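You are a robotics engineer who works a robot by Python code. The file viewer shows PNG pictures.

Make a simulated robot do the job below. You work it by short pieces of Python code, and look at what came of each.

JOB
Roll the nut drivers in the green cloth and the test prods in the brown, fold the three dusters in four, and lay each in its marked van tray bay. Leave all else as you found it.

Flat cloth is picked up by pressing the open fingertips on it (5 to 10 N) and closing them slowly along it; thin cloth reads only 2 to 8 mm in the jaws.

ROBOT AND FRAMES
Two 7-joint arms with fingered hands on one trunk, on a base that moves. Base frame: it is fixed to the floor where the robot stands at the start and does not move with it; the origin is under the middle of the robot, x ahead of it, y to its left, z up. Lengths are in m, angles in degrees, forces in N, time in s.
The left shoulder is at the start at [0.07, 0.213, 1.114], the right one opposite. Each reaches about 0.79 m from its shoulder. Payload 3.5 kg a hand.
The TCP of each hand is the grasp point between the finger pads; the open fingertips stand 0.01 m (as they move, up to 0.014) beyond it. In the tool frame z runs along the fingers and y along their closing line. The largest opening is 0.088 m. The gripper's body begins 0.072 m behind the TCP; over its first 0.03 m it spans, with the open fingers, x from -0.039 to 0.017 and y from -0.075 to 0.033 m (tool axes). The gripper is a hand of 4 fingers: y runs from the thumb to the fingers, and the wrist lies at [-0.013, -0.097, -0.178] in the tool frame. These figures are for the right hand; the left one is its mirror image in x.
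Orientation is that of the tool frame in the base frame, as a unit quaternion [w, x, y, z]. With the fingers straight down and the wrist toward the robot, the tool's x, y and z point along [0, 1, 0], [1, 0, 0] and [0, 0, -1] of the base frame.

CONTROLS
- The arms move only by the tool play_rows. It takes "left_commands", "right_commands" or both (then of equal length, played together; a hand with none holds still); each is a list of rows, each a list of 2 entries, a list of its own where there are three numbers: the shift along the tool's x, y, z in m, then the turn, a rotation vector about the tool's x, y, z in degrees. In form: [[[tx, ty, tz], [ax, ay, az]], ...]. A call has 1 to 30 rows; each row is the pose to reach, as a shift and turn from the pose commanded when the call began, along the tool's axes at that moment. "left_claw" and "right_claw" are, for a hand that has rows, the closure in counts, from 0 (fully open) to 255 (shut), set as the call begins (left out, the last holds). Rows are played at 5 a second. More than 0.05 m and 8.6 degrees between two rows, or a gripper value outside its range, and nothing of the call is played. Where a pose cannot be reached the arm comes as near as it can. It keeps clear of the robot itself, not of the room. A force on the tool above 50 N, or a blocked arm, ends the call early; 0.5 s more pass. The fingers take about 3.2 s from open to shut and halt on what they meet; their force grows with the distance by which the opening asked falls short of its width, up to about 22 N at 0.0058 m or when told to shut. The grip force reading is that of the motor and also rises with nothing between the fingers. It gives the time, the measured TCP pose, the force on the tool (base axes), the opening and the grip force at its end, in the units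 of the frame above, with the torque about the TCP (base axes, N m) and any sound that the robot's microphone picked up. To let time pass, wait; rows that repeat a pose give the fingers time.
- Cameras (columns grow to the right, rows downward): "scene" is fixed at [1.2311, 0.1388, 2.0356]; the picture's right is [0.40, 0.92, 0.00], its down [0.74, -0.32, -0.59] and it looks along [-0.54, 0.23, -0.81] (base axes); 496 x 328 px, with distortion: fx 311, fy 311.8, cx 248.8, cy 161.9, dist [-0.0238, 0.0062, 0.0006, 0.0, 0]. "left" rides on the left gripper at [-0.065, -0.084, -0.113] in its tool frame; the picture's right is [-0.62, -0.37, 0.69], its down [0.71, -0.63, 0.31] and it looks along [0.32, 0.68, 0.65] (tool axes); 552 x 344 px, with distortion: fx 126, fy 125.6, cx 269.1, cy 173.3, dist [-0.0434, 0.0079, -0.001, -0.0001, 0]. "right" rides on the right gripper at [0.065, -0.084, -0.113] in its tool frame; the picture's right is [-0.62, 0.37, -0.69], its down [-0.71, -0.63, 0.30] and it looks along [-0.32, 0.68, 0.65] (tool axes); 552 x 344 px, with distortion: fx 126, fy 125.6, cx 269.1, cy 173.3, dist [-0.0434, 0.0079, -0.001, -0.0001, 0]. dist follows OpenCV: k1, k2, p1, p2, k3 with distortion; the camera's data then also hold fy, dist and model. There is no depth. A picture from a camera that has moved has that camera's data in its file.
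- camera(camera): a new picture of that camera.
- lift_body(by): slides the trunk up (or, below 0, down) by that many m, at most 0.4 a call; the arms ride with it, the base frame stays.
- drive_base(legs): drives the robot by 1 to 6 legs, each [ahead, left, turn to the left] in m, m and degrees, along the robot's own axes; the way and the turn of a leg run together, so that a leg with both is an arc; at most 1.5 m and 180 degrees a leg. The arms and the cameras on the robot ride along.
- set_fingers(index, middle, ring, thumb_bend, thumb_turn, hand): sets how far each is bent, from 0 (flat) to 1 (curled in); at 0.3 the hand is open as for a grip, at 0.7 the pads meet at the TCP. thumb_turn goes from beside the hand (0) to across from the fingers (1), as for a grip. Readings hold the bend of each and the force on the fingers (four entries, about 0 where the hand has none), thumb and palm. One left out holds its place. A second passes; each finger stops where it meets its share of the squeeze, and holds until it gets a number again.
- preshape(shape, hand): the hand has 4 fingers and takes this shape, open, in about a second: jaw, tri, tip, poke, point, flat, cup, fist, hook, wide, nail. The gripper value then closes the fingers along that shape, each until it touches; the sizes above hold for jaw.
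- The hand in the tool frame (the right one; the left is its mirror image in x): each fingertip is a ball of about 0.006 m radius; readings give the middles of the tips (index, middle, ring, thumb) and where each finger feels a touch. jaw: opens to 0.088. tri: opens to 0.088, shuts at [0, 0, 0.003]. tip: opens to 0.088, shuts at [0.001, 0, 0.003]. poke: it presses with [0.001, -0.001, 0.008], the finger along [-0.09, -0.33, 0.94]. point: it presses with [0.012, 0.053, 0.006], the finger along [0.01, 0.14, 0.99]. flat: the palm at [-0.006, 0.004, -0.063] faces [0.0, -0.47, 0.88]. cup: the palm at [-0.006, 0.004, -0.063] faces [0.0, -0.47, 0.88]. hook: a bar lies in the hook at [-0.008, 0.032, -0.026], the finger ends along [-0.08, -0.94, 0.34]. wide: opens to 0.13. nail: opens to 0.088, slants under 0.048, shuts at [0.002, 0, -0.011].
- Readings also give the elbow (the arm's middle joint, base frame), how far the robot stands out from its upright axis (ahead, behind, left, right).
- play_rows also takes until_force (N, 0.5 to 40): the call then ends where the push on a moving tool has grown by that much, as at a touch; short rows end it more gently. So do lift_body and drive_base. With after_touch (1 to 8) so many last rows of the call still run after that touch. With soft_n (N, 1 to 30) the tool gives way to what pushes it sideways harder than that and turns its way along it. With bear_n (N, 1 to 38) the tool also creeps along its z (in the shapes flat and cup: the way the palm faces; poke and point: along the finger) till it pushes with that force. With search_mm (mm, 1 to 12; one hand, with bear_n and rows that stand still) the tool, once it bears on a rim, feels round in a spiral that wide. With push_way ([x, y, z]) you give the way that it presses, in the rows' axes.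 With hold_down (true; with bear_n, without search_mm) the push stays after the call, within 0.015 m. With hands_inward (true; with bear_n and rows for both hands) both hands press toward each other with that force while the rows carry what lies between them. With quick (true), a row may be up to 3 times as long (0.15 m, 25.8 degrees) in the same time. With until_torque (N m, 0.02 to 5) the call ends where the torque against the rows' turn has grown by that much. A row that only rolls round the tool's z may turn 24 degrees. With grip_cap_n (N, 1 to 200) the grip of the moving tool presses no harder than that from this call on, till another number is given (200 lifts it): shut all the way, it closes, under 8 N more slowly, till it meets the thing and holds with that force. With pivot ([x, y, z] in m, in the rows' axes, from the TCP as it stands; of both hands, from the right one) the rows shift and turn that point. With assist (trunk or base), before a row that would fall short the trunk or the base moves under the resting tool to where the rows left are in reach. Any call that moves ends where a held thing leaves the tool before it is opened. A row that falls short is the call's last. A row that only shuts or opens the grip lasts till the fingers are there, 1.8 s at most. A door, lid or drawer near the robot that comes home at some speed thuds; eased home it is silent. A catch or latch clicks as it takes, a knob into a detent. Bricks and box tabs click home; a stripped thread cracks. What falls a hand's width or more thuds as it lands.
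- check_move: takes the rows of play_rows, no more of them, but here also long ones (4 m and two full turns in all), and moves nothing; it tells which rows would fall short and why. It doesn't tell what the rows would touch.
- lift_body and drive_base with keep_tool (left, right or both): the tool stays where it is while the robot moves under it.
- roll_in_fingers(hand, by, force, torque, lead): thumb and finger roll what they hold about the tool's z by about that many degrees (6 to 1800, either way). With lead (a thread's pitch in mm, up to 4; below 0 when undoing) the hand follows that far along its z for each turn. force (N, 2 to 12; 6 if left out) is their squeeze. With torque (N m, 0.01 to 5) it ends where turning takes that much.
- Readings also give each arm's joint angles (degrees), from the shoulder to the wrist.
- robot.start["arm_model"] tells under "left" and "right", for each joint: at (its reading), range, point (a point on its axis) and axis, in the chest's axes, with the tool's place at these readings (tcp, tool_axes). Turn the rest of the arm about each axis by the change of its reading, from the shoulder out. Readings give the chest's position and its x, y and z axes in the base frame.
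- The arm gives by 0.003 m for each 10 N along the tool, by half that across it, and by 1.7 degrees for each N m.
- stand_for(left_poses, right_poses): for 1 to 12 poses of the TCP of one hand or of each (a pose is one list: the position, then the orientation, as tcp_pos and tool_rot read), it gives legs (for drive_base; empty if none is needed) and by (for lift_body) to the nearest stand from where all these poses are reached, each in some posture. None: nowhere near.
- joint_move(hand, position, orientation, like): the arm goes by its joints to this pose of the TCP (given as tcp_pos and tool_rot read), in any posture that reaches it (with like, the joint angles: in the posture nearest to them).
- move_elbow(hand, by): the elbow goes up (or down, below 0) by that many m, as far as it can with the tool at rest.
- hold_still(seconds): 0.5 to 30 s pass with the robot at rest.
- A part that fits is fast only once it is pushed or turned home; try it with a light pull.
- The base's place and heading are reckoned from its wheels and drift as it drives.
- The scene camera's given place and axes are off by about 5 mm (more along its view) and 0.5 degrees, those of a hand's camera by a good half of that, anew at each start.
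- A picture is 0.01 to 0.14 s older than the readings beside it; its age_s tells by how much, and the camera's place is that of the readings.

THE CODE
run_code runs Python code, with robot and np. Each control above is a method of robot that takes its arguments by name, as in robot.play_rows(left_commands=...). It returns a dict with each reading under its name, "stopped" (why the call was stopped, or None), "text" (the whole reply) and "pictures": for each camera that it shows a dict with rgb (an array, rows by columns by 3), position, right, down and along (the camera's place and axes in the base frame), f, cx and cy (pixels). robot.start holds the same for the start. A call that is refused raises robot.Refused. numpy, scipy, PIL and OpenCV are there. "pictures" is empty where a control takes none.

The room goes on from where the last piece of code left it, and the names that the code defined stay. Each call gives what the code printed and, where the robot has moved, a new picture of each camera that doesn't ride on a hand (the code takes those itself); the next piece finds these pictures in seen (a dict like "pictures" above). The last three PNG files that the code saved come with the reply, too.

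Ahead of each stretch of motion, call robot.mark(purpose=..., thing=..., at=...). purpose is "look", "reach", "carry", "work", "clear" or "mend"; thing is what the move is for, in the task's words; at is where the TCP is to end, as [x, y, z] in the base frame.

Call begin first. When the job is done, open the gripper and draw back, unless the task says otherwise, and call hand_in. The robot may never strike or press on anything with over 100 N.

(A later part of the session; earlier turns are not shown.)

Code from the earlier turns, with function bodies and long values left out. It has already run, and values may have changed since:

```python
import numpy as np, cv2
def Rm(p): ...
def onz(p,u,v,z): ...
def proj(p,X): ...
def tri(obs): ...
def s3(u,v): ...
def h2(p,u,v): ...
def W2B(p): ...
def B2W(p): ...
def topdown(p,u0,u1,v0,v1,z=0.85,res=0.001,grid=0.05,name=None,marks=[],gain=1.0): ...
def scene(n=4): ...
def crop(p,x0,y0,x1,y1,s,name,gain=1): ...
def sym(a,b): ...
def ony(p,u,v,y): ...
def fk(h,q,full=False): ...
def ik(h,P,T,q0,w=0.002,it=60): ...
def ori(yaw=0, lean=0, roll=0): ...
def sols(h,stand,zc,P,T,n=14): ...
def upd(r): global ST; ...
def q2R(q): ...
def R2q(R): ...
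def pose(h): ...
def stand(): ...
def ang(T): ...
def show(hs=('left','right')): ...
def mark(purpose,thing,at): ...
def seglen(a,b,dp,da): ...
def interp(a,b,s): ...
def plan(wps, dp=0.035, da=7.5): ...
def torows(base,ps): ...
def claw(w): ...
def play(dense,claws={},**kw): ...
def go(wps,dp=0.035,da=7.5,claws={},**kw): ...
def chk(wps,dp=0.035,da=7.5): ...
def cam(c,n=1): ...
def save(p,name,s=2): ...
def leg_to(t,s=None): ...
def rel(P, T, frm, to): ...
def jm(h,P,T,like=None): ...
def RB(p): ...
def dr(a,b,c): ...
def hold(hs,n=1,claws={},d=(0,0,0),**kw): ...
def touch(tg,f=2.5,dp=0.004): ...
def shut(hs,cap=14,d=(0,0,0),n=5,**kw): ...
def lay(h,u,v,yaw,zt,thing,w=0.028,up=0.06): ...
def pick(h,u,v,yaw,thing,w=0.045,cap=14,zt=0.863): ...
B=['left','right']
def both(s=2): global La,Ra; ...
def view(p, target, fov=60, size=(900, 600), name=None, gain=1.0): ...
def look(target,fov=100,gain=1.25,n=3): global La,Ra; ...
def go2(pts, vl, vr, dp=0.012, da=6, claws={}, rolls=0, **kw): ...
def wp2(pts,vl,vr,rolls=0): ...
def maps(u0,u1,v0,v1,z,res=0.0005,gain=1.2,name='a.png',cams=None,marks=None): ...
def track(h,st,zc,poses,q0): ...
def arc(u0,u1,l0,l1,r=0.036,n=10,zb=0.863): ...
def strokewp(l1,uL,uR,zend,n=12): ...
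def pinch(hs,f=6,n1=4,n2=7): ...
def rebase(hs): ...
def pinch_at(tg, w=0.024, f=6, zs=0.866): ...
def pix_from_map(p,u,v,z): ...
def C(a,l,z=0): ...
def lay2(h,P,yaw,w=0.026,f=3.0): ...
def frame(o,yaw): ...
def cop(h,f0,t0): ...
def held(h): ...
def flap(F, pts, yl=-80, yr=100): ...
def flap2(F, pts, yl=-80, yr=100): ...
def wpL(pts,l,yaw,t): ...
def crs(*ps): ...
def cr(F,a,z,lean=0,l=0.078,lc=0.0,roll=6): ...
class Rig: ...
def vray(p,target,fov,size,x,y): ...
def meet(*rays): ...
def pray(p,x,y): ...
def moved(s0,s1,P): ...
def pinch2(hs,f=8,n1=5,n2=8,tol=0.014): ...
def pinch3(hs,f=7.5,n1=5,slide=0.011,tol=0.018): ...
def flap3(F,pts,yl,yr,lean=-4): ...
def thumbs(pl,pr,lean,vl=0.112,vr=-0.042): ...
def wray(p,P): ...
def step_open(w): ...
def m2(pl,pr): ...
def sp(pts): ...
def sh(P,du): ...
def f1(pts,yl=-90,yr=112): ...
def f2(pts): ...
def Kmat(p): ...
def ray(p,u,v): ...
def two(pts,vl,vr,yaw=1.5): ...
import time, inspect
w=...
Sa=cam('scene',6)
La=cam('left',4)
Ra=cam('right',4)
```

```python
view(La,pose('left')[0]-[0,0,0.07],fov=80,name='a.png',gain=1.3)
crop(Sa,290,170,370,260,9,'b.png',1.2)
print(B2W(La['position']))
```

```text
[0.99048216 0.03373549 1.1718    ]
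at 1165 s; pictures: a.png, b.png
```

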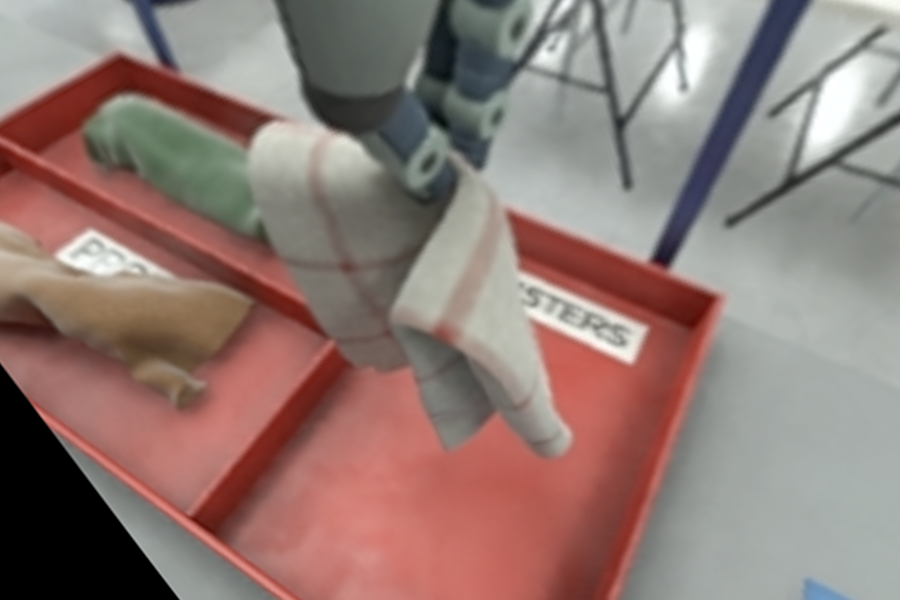

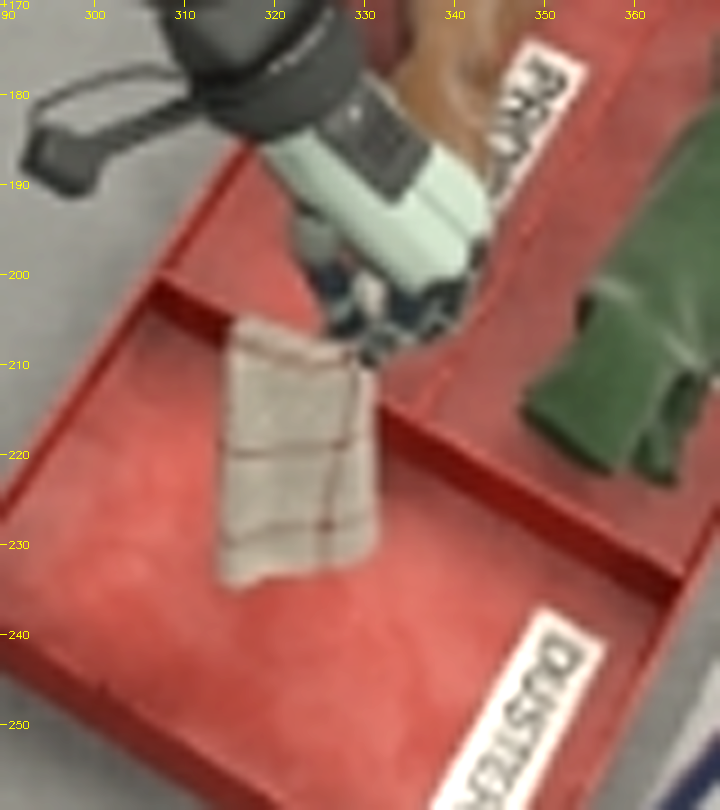

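```python
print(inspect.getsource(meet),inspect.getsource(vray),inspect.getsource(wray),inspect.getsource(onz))
tg=pose('left')[0]-[0,0,0.07]
def lz(x,y,z):
    o,d=vray(La,tg,80,(900,600),x,y); o=np.array(o);d=np.array(d); return o,d
for n,(x,y),zs in [('Rtop',(393,315),(1.05,1.06,1.07)),('Rbot',(560,450),(0.94,0.95)),('mid',(447,447),(0.93,0.94,0.95)),('Ltop',(255,150),(1.05,1.06,1.07)),('Lbot',(350,365),(0.94,0.95))]:
    o,d=lz(x,y,0)
    print(n,[np.round(o+d*(z-o[2])/d[2],3) for z in zs])
for (x,y),z in [((315.7,205.3),1.06),((314,234.5),0.945),((331,231),0.945),((330,209),1.075)]:
    print(onz(Sa,x,y,z))
```

```text
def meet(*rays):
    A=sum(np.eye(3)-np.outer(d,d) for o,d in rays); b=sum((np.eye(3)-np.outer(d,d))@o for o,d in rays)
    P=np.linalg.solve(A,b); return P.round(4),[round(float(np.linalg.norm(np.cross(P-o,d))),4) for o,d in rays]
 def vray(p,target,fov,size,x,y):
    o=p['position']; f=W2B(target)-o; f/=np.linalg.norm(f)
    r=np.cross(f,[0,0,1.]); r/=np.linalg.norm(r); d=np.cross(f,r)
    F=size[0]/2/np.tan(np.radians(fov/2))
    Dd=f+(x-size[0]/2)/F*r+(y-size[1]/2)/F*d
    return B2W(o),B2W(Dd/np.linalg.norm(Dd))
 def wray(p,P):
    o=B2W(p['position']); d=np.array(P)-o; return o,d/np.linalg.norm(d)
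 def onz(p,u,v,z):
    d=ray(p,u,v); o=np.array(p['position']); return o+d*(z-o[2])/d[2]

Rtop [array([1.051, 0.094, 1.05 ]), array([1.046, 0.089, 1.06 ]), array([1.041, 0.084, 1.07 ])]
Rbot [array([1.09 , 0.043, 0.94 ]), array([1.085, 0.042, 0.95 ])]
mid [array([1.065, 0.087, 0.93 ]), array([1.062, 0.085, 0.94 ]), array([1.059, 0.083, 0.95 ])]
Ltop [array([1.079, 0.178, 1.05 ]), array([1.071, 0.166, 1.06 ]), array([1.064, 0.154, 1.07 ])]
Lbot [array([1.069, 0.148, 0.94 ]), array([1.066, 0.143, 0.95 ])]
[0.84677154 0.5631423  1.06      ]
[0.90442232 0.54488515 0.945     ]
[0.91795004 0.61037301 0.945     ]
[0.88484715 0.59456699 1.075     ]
at 1165 s; pictures: none, as the robot has not moved
```

```python
def bv(u): return 0.085+(u-0.98)*0.068
pts=[(1.15,1.055,-16),(1.19,1.02,-20),(1.192,0.995,-20),(1.18,0.981,-19),(1.158,0.966,-18),(1.125,0.936,-17),(1.097,0.905,-16)]
w={'left':[((u,bv(u),z),ori(3.5,l)) for u,z,l in pts]}
print(chk(w))
```

```text
every row is in reach
left fingertips at the last pose, as now bent (base frame): [[0.893, 0.647, 0.902], [0.885, 0.657, 0.9], [0.875, 0.668, 0.903], [0.881, 0.645, 0.9]]
at 1165 s; pictures: scene
```

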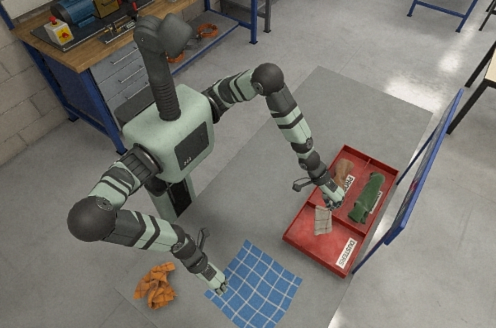

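```python
mark('carry','cream duster',(1.085,0.092,0.877))
go({'left':w['left'][:3]},dp=0.015); show(['left'])
La=cam('left',4); Sa=cam('scene',6); Ra=cam('right',4)
view(La,pose('left')[0]-[0,0,0.07],fov=80,name='a.png',gain=1.3)
crop(Sa,300,190,380,280,9,'b.png',1.2)
view(Ra,pose('left')[0]-[0,0,0.07],fov=40,name='c.png',gain=1.3)
```

```text
t 1167.4 stand [ 0.507 -0.091  2.2  ] chest z 1.267 stopped None
  left [1.1923 0.0999 0.9944] [  3.5 -20.1   0.1] F [ 0.4 -0.  -0.1] w 0.0 gf 19.7 ff [0.0, 0.0, 0.0, 0.0, 0.0, 0.0] el [0.85 0.1  1.36] q [114.  -7.  -0.  80.   5.  23.   9.]
at 1168 s; pictures: scene, a.png, b.png, c.png
```

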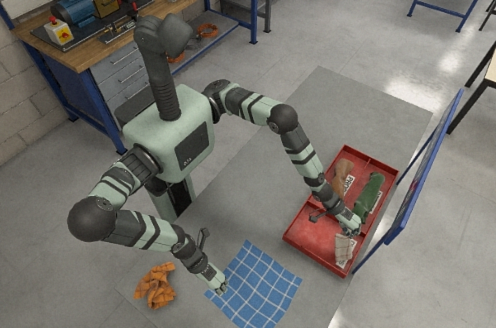

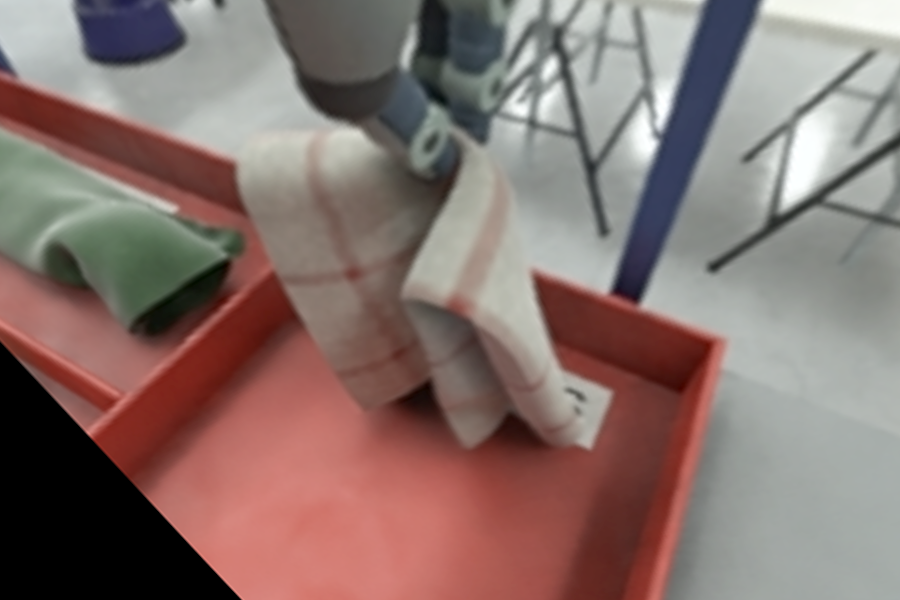

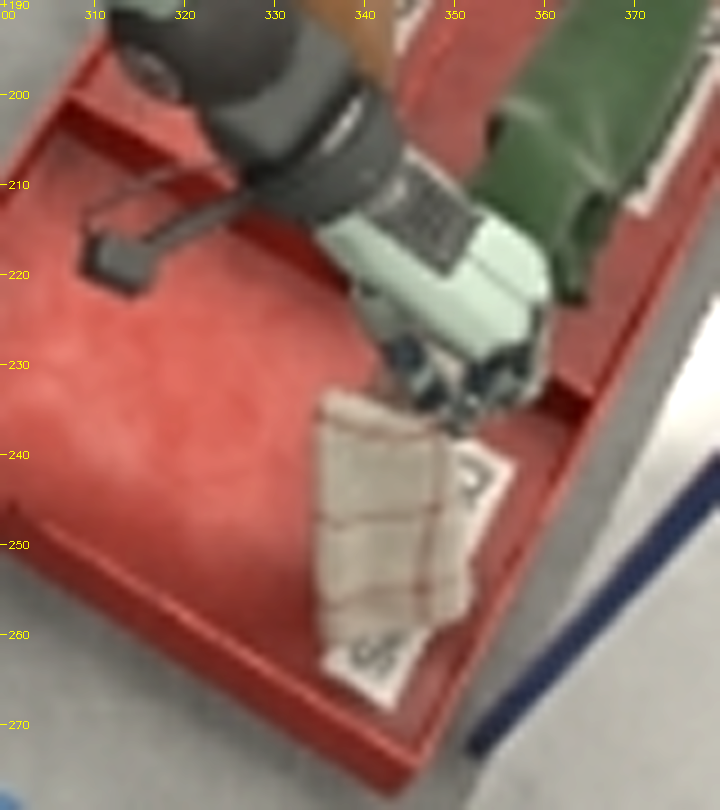

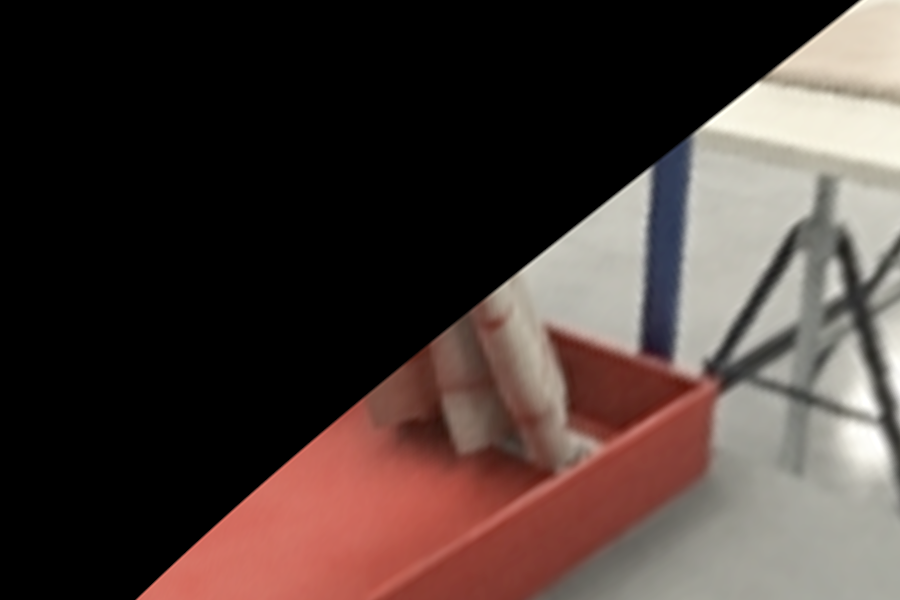

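```python
pts=[(1.188,0.099,0.985,16,-19),(1.17,0.102,0.974,20,-18),(1.145,0.104,0.956,20,-18),(1.115,0.104,0.932,16,-17)]
w={'left':[((u,v,z),ori(y,l)) for u,v,z,y,l in pts]}
c=chk(w); print(c[:60])
if c.startswith('every'):
    go(w,dp=0.011,da=5); show(['left'])
La=cam('left',4); Sa=cam('scene',6); Ra=cam('right',4)
view(La,pose('left')[0]+[0.04,0,-0.05],fov=80,name='a.png',gain=1.3)
crop(Sa,300,190,380,280,9,'b.png',1.2)
view(Ra,pose('left')[0]+[0.04,0,-0.05],fov=40,name='c.png',gain=1.3)
```

```text
every row is in reach
left fingertips at the last pose, as n
t 1170.9 stand [ 0.507 -0.091  2.2  ] chest z 1.267 stopped None
  left [1.115  0.1044 0.9326] [ 16.1 -17.2   0. ] F [0.4 0.2 0.1] w 0.0 gf 20.5 ff [0.0, 0.1, 0.0, 0.0, 0.1, 0.0] el [0.85 0.08 1.34] q [110. -10.   7.  92.  27.  31.  28.]
at 1171 s; pictures: scene, a.png, b.png, c.png
```

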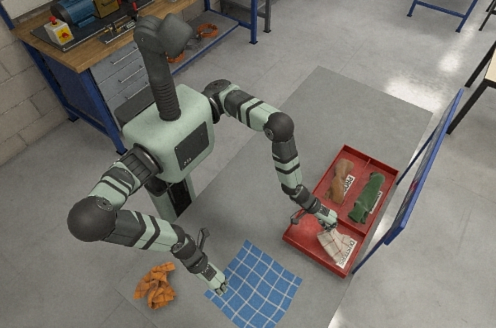

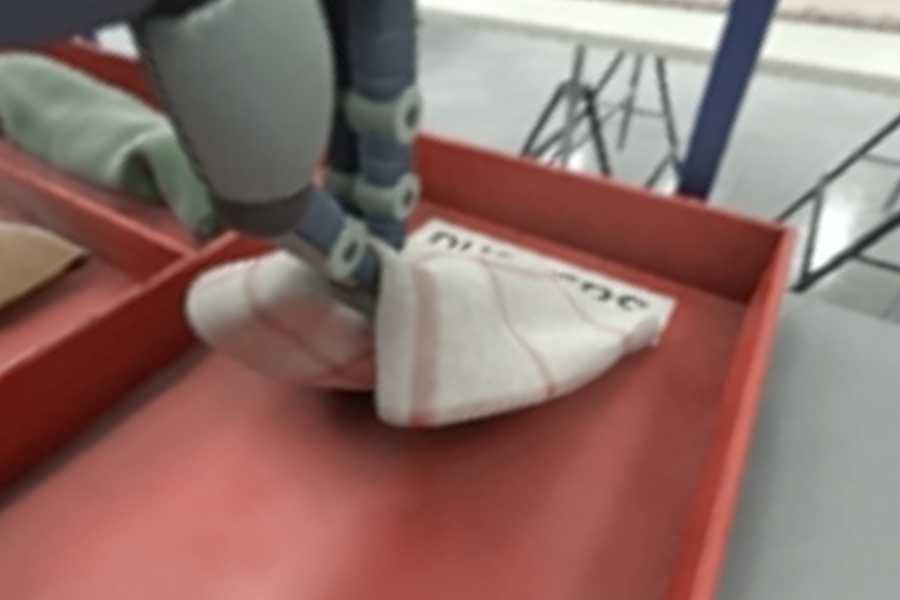

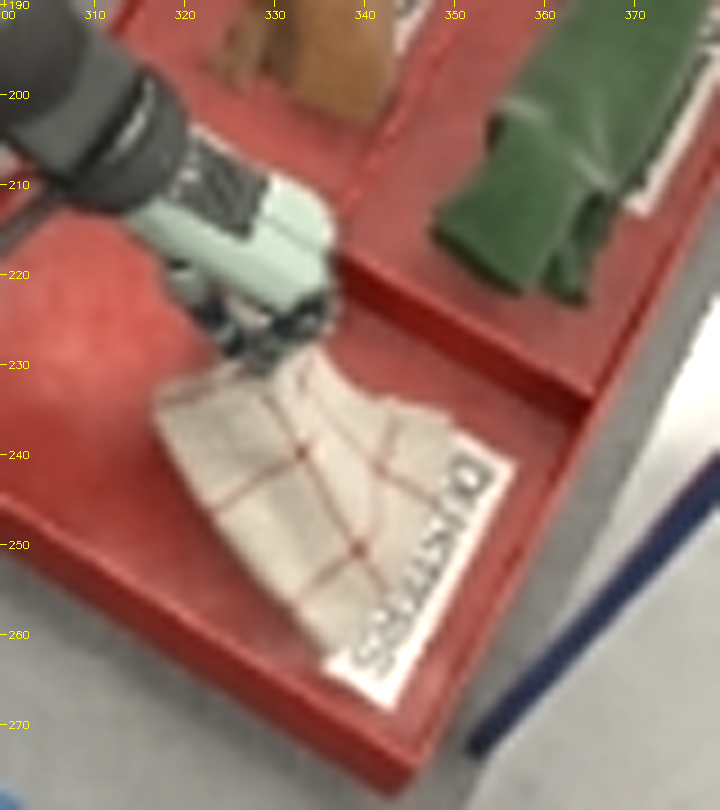

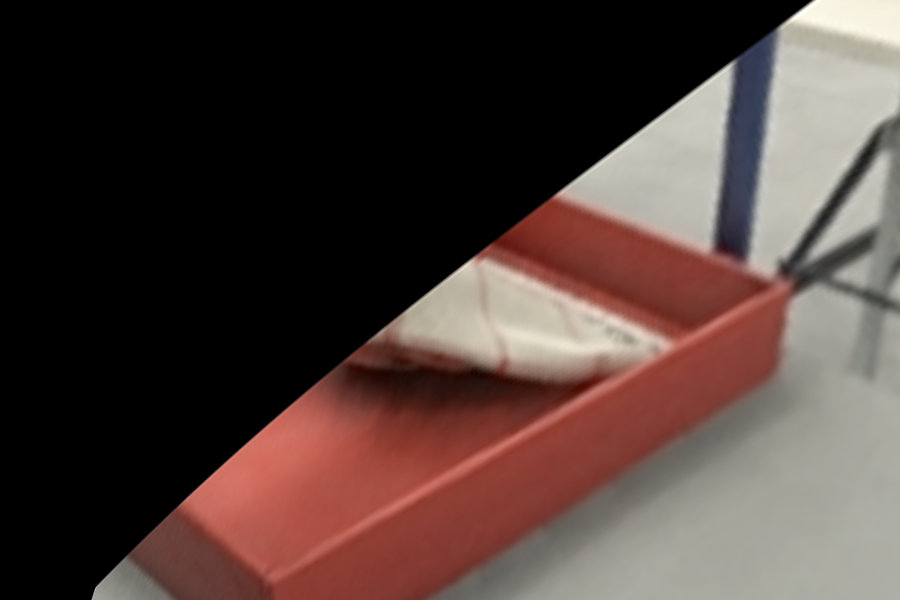

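```python
pts=[(1.09,0.10,0.905,10,-16),(1.073,0.095,0.88,4,-15)]
w={'left':[((u,v,z),ori(y,l)) for u,v,z,y,l in pts]}
c=chk(w); print(c[:60])
if c.startswith('every'):
    go(w,dp=0.011,da=5); show(['left'])
La=cam('left',4); Sa=cam('scene',6); Ra=cam('right',4)
view(La,pose('left')[0]+[0.04,0,-0.02],fov=80,name='a.png',gain=1.3)
crop(Sa,300,190,380,280,9,'b.png',1.0)
view(Ra,pose('left')[0]+[0.04,0,-0.02],fov=40,name='c.png',gain=1.3)
```

```text
every row is in reach
left fingertips at the last pose, as n
t 1172.8 stand [ 0.507 -0.091  2.2  ] chest z 1.267 stopped None
  left [1.0726 0.0944 0.8807] [  3.9 -15.1  -0.2] F [0.7 0.2 0.7] w 0.0 gf 20.3 ff [0.0, 0.1, 0.1, 0.0, 0.0, 0.0] el [0.86 0.08 1.31] q [105. -10.  -0.  97.  10.  43.  16.]
at 1173 s; pictures: scene, a.png, b.png, c.png
```

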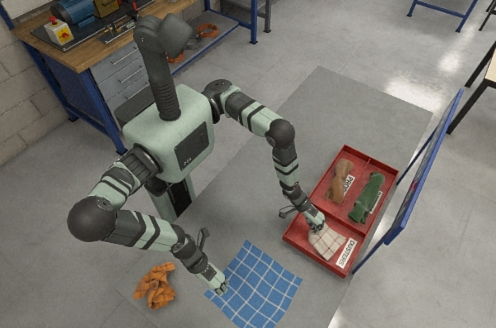

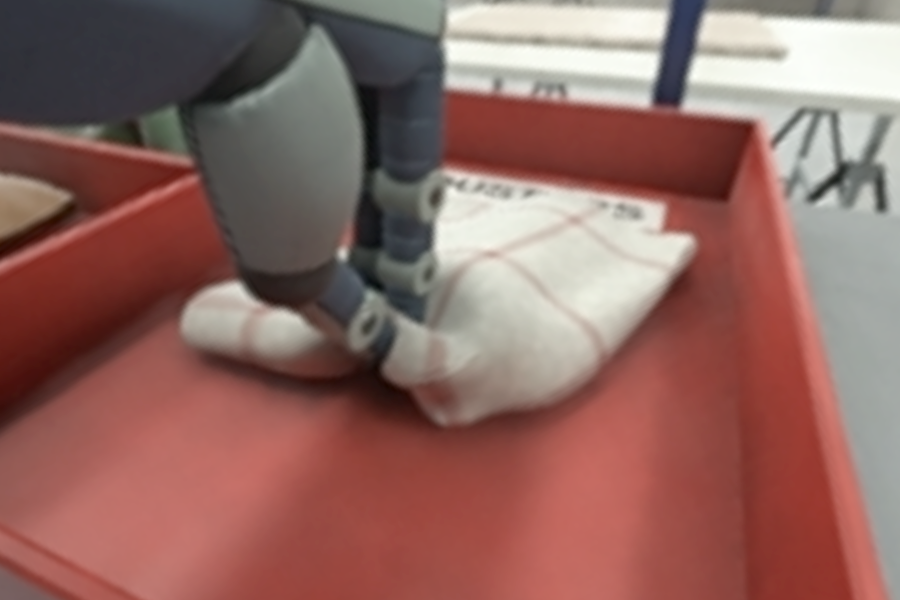

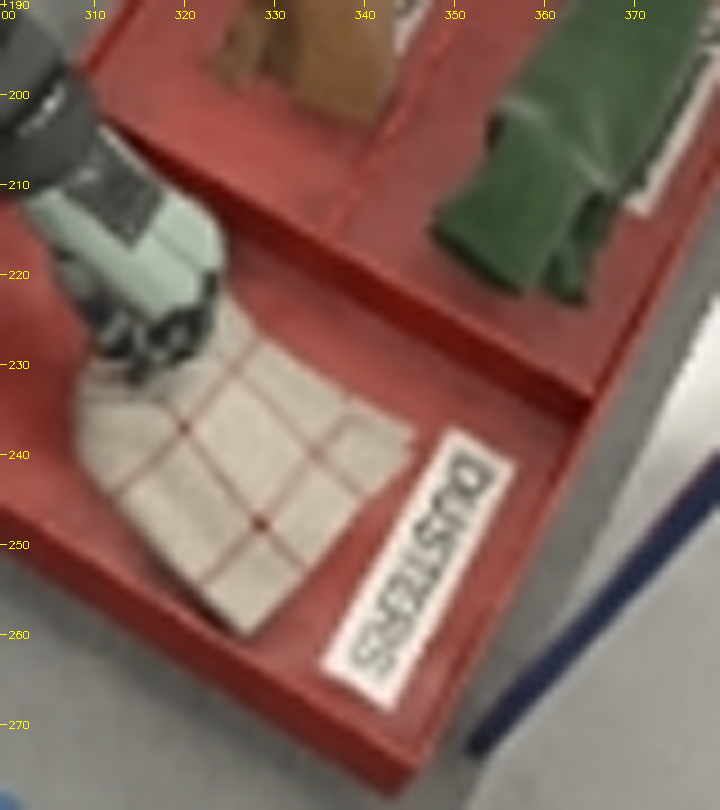

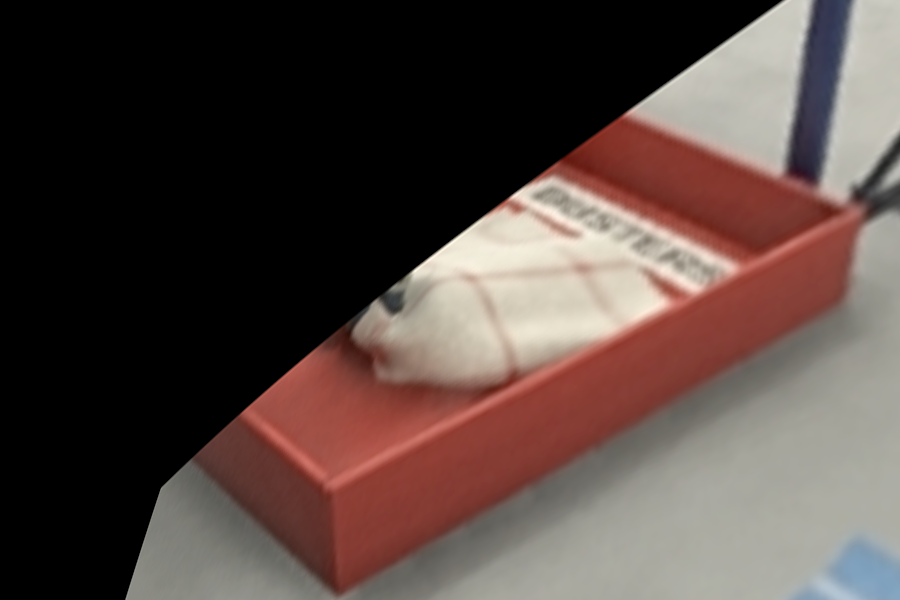

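```python
Sa=cam('scene',12); La=cam('left',8); Ra=cam('right',8)
topdown(Sa,0.93,1.25,-0.08,0.2,z=0.865,res=0.0004,name='a.png',gain=1.0)
maps(0.97,1.27,-0.02,0.22,0.865,res=0.0004,name='b.png',gain=1.0)
view(La,pose('left')[0]+[0.02,-0.03,-0.01],fov=45,name='c.png',gain=1.0)
```

```text
at 1173 s; pictures: a.png, b.png, c.png
```

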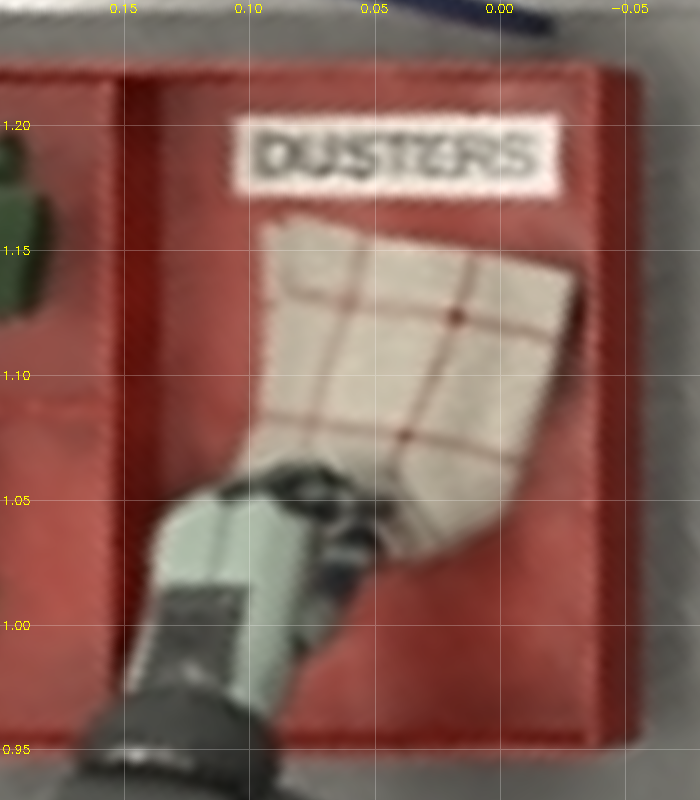

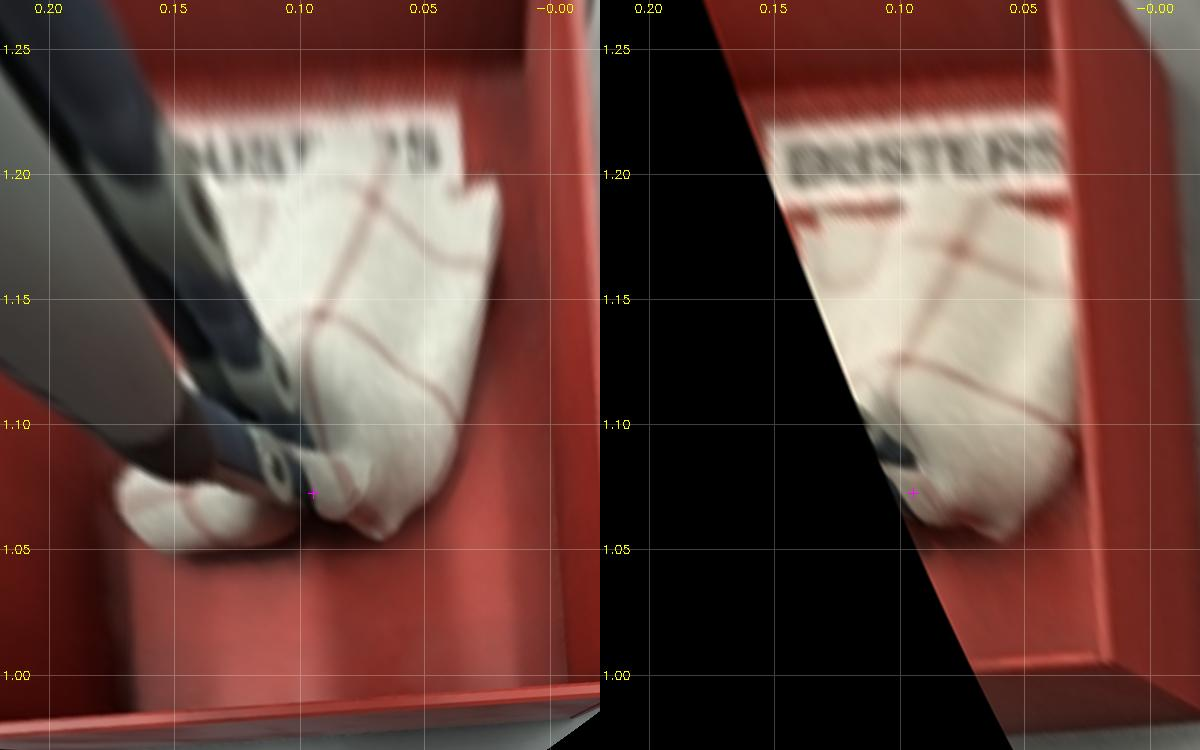

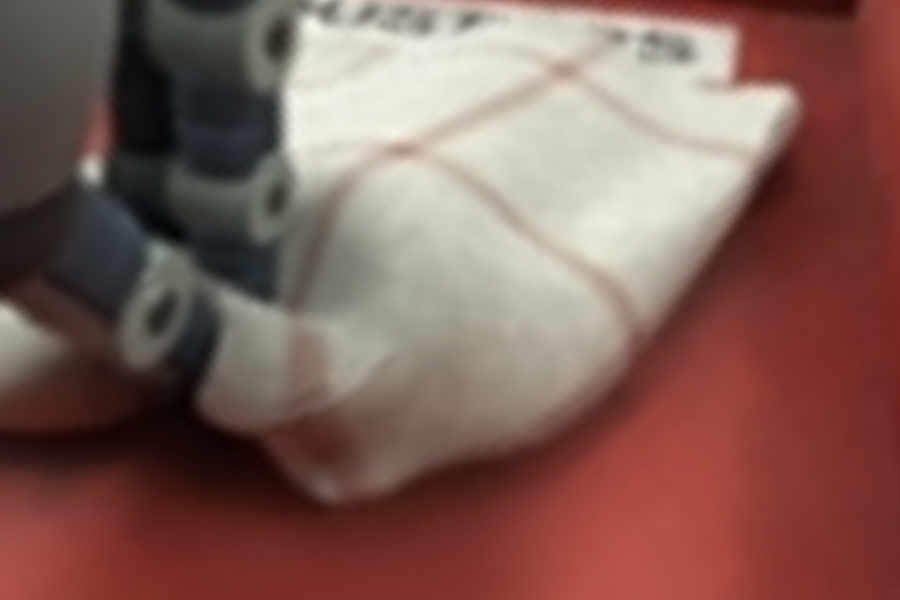

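```python
pts=[(1.095,0.095,0.92,4,-13),(1.10,0.094,0.965,6,-10),(1.08,0.092,1.005,10,-4),(1.03,0.09,1.025,14,4)]
w={'left':[((u,v,z),ori(y,l)) for u,v,z,y,l in pts]}
print(chk(w)[:60])
for l in (0,5,10,15):
    w2={'left':w['left']+[((1.03,0.09,0.985),ori(14,l)),((1.08,0.09,0.935),ori(10,l)),((1.135,0.095,0.877),ori(4,l))]}
    print(l,chk(w2)[:300])
```

```text
every row is in reach
left fingertips at the last pose, as n
0 every row is in reach
left fingertips at the last pose, as now bent (base frame): [[0.924, 0.667, 0.873], [0.916, 0.678, 0.871], [0.906, 0.689, 0.875], [0.912, 0.665, 0.874]]
5 every row is in reach
left fingertips at the last pose, as now bent (base frame): [[0.924, 0.667, 0.873], [0.915, 0.677, 0.871], [0.906, 0.689, 0.875], [0.912, 0.665, 0.875]]
10 every row is in reach
left fingertips at the last pose, as now bent (base frame): [[0.923, 0.667, 0.873], [0.915, 0.677, 0.871], [0.906, 0.689, 0.875], [0.912, 0.665, 0.876]]
15 every row is in reach
left fingertips at the last pose, as now bent (base frame): [[0.923, 0.667, 0.873], [0.914, 0.677, 0.871], [0.906, 0.689, 0.875], [0.912, 0.665, 0.877]]
at 1173 s; pictures: scene
```

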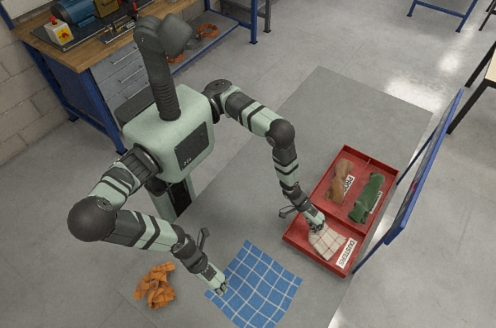

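```python
mark('mend','cream duster',(1.03,0.09,1.02))
pts=[(1.095,0.095,0.92,4,-13),(1.10,0.094,0.965,6,-10),(1.08,0.092,1.005,10,-4),(1.04,0.09,1.012,12,4)]
w={'left':[((u,v,z),ori(y,l)) for u,v,z,y,l in pts]}
go(w,dp=0.014,da=5); show(['left']); print(held('left'))
La=cam('left',4); Sa=cam('scene',6); Ra=cam('right',4)
view(La,pose('left')[0]+[0,0,-0.07],fov=80,name='a.png',gain=1.2)
crop(Sa,280,170,360,260,9,'b.png',1.0)
view(Ra,pose('left')[0]+[0,0,-0.07],fov=40,name='c.png',gain=1.2)
```

```text
t 1176.8 stand [ 0.507 -0.091  2.2  ] chest z 1.2674 stopped None
  left [1.0411 0.0899 1.0118] [12.1  4.3  0. ] F [ 0.5 -0.2 -0.2] w 0.0 gf 20.1 ff [0.0, 0.0, 0.0, 0.1, 0.0, 0.0] el [0.8  0.08 1.45] q [134. -10.   4. 108.   7.   5.  20.]
0.0112
at 1178 s; pictures: scene, a.png, b.png, c.png
```

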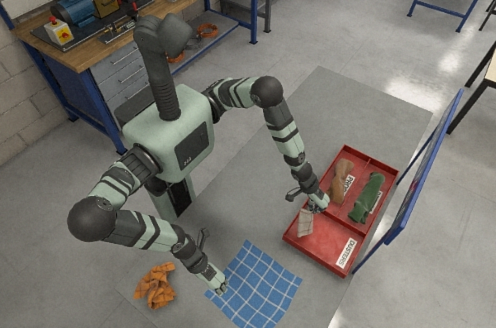

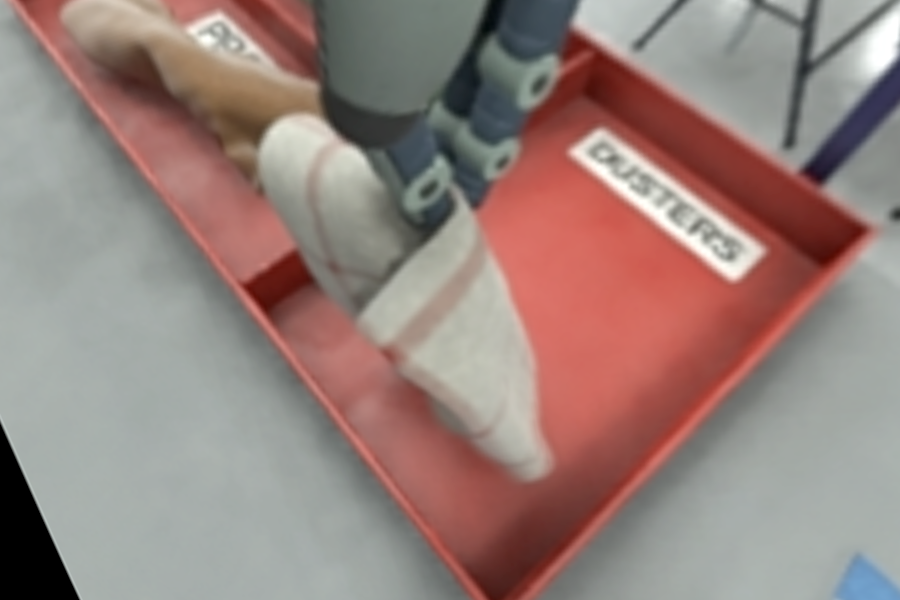

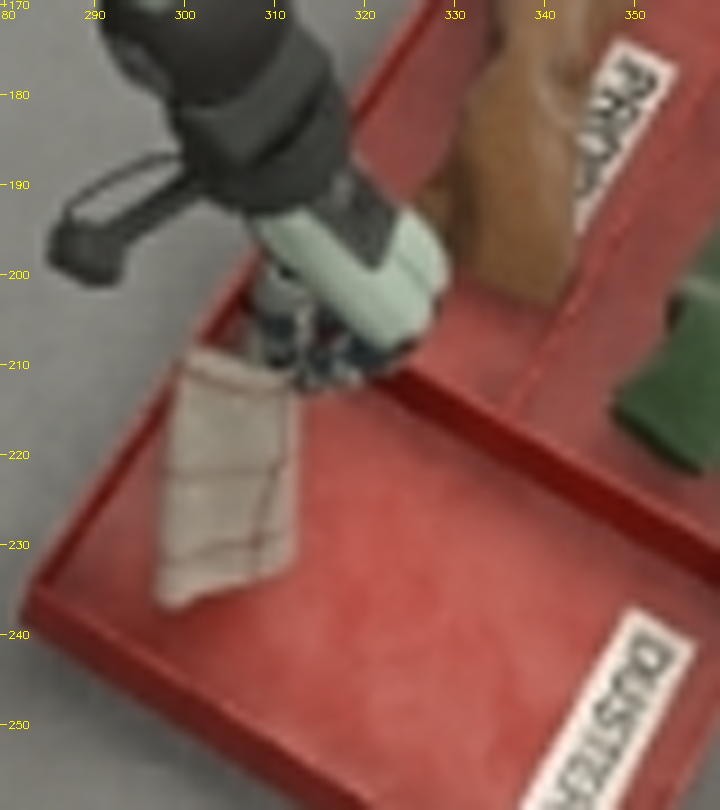

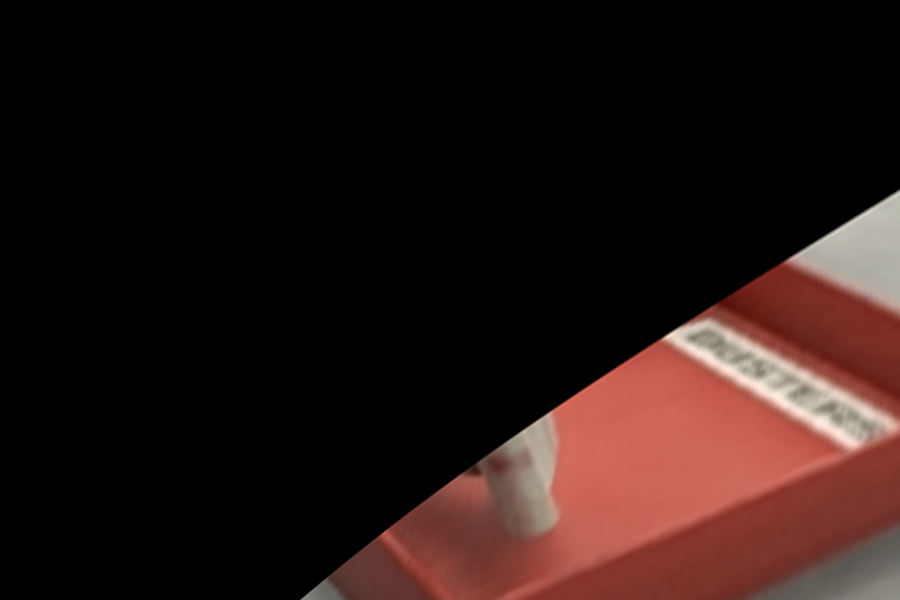

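```python
tg=pose('left')[0]+[0,0,-0.07]
off=np.array([0.025,0.054,0])
def both(xl,yl,xs,ys,tg=None,fov=80):
    o,d=vray(La,tg,fov,(900,600),xl,yl)
    os_=B2W(Sa['position'])+off; P=B2W(onz(Sa,xs,ys,0.9))+off; ds=(P-os_)/np.linalg.norm(P-os_)
    return meet((o,d),(os_,ds))
print(both(530,478,298.5,237,tg)); print(both(360,320,300.5,208.5,tg)); print(both(552,462,312,232,tg))
for x,y,z in [(312,232,0.89),(298.5,237,0.885),(300.5,208.5,1.0)]: print(B2W(onz(Sa,x,y,z))+off)
for x,y,z in [(530,478,0.885),(360,320,1.0),(262,150,1.0),(275,120,1.0),(440,420,0.885)]:
    o,d=vray(La,tg,80,(900,600),x,y); print(o+d*(z-o[2])/d[2])
```

```text
(array([1.0322, 0.0226, 0.9062]), [0.0033, 0.0033])
(array([0.9974, 0.0694, 1.0211]), [0.0042, 0.0042])
(array([1.0509, 0.0337, 0.9495]), [0.0259, 0.0259])
[1.06605411 0.08045462 0.89      ]
[1.03250538 0.03419341 0.885     ]
[0.9944723 0.0853906 1.       ]
[1.03408085 0.02154095 0.885     ]
[0.99956853 0.07510455 1.        ]
[1.00692727 0.14589146 1.        ]
[1.01667676 0.15526383 1.        ]
[1.01760784 0.06622778 0.885     ]
at 1178 s; pictures: none, as the robot has not moved
```

```python
mark('mend','cream duster',(1.135,0.095,0.88))
pts=[(1.02,0.09,1.003,22,7),(1.02,0.09,0.99,24,8),(1.032,0.09,0.979,24,10),(1.056,0.091,0.962,22,12),(1.09,0.093,0.934,18,14)]
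w={'left':[((u,v,z),ori(y,l)) for u,v,z,y,l in pts]}
c=chk(w); print(c[:60])
if c.startswith('every'):
    go(w,dp=0.009,da=4); show(['left'])
La=cam('left',4); Sa=cam('scene',6); Ra=cam('right',4)
view(La,pose('left')[0]+[-0.03,0,-0.04],fov=80,name='a.png',gain=1.1)
crop(Sa,280,180,360,270,9,'b.png',1.0)
view(Ra,pose('left')[0]+[-0.03,0,-0.04],fov=40,name='c.png',gain=1.1)
```

```text
every row is in reach
left fingertips at the last pose, as n
t 1182.1 stand [ 0.507 -0.091  2.2  ] chest z 1.2665 stopped None
  left [1.0899 0.0935 0.9331] [17.8 13.7  0. ] F [-0.   0.1  0.2] w 0.0 gf 20.1 ff [0.1, 0.0, 0.0, 0.1, 0.0, 0.0] el [0.85 0.1  1.36] q [114.  -6.   4.  80.  10. -11.  19.]
at 1182 s; pictures: scene, a.png, b.png, c.png
```

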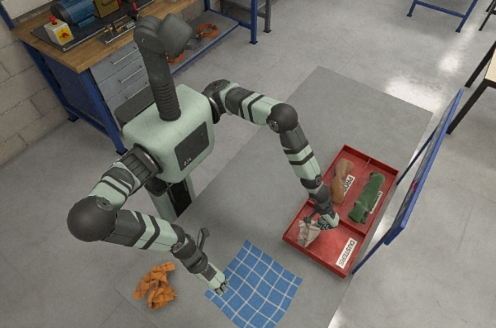

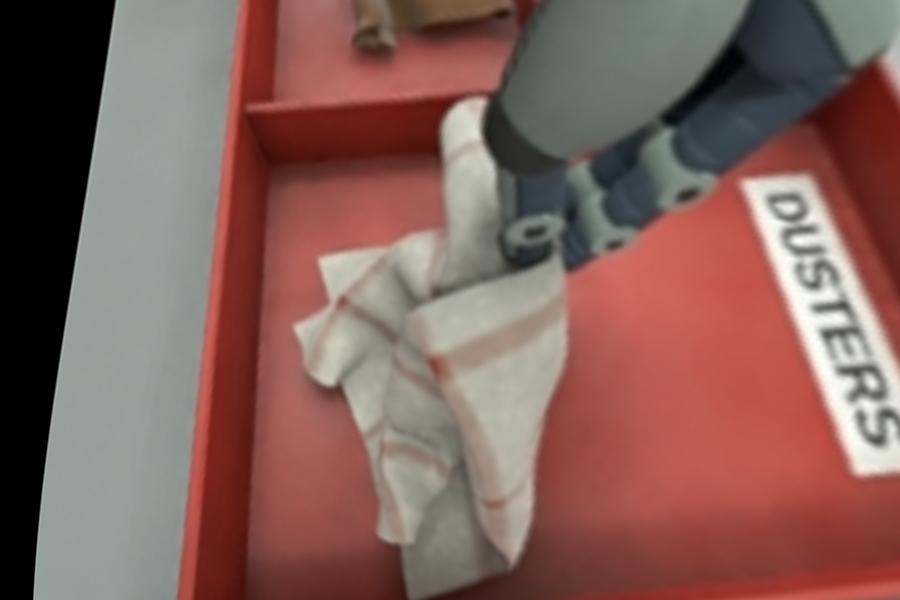

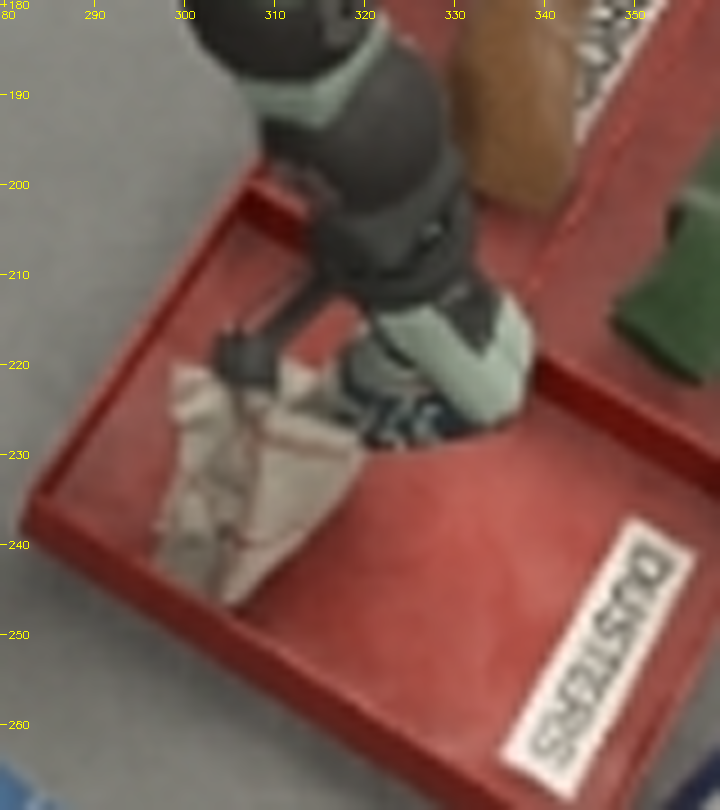

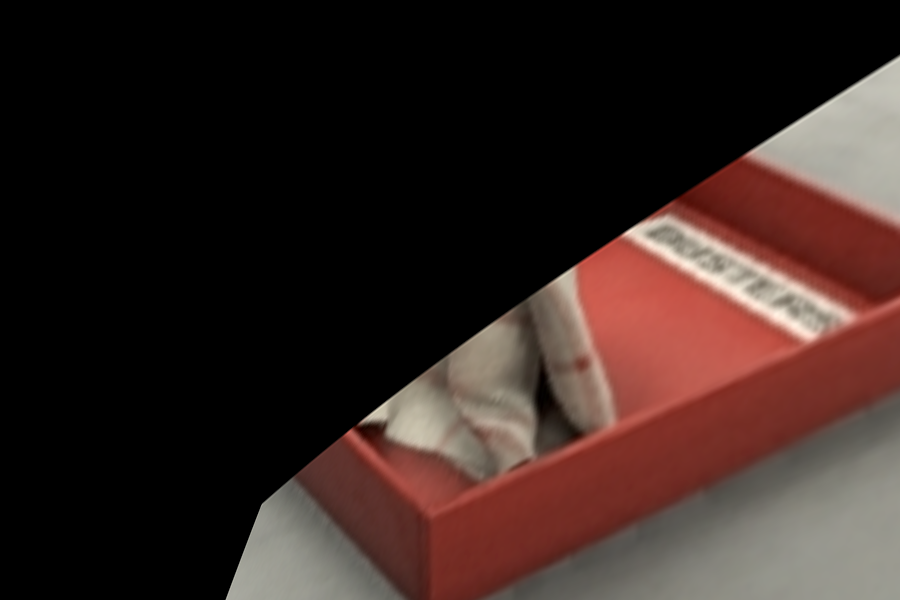

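```python
pts=[(1.125,0.10,0.922,20,15),(1.16,0.106,0.905,22,15)]
w={'left':[((u,v,z),ori(y,l)) for u,v,z,y,l in pts]}
c=chk(w); print(c[:260])
if c.startswith('every'):
    go(w,dp=0.009,da=4); show(['left'])
La=cam('left',4); Sa=cam('scene',6); Ra=cam('right',4)
view(La,pose('left')[0]+[-0.05,0,-0.03],fov=80,name='a.png',gain=1.1)
crop(Sa,290,190,370,280,9,'b.png',1.0)
view(Ra,pose('left')[0]+[-0.05,0,-0.03],fov=40,name='c.png',gain=1.1)
```

```text
every row is in reach
left fingertips at the last pose, as now bent (base frame): [[0.94, 0.69, 0.902], [0.929, 0.697, 0.9], [0.916, 0.706, 0.905], [0.929, 0.685, 0.906]]
t 1185.7 stand [ 0.507 -0.091  2.2  ] chest z 1.2665 stopped None
  left [1.1598 0.1062 0.9059] [21.8 15.1 -0.2] F [0. 0. 0.] w 0.0 gf 20.2 ff [0.1, 0.0, 0.1, 0.0, 0.0, 0.0] el [0.86 0.1  1.27] q [ 96.  -6.   1.  46.  11. -30.  18.]
at 1186 s; pictures: scene, a.png, b.png, c.png
```

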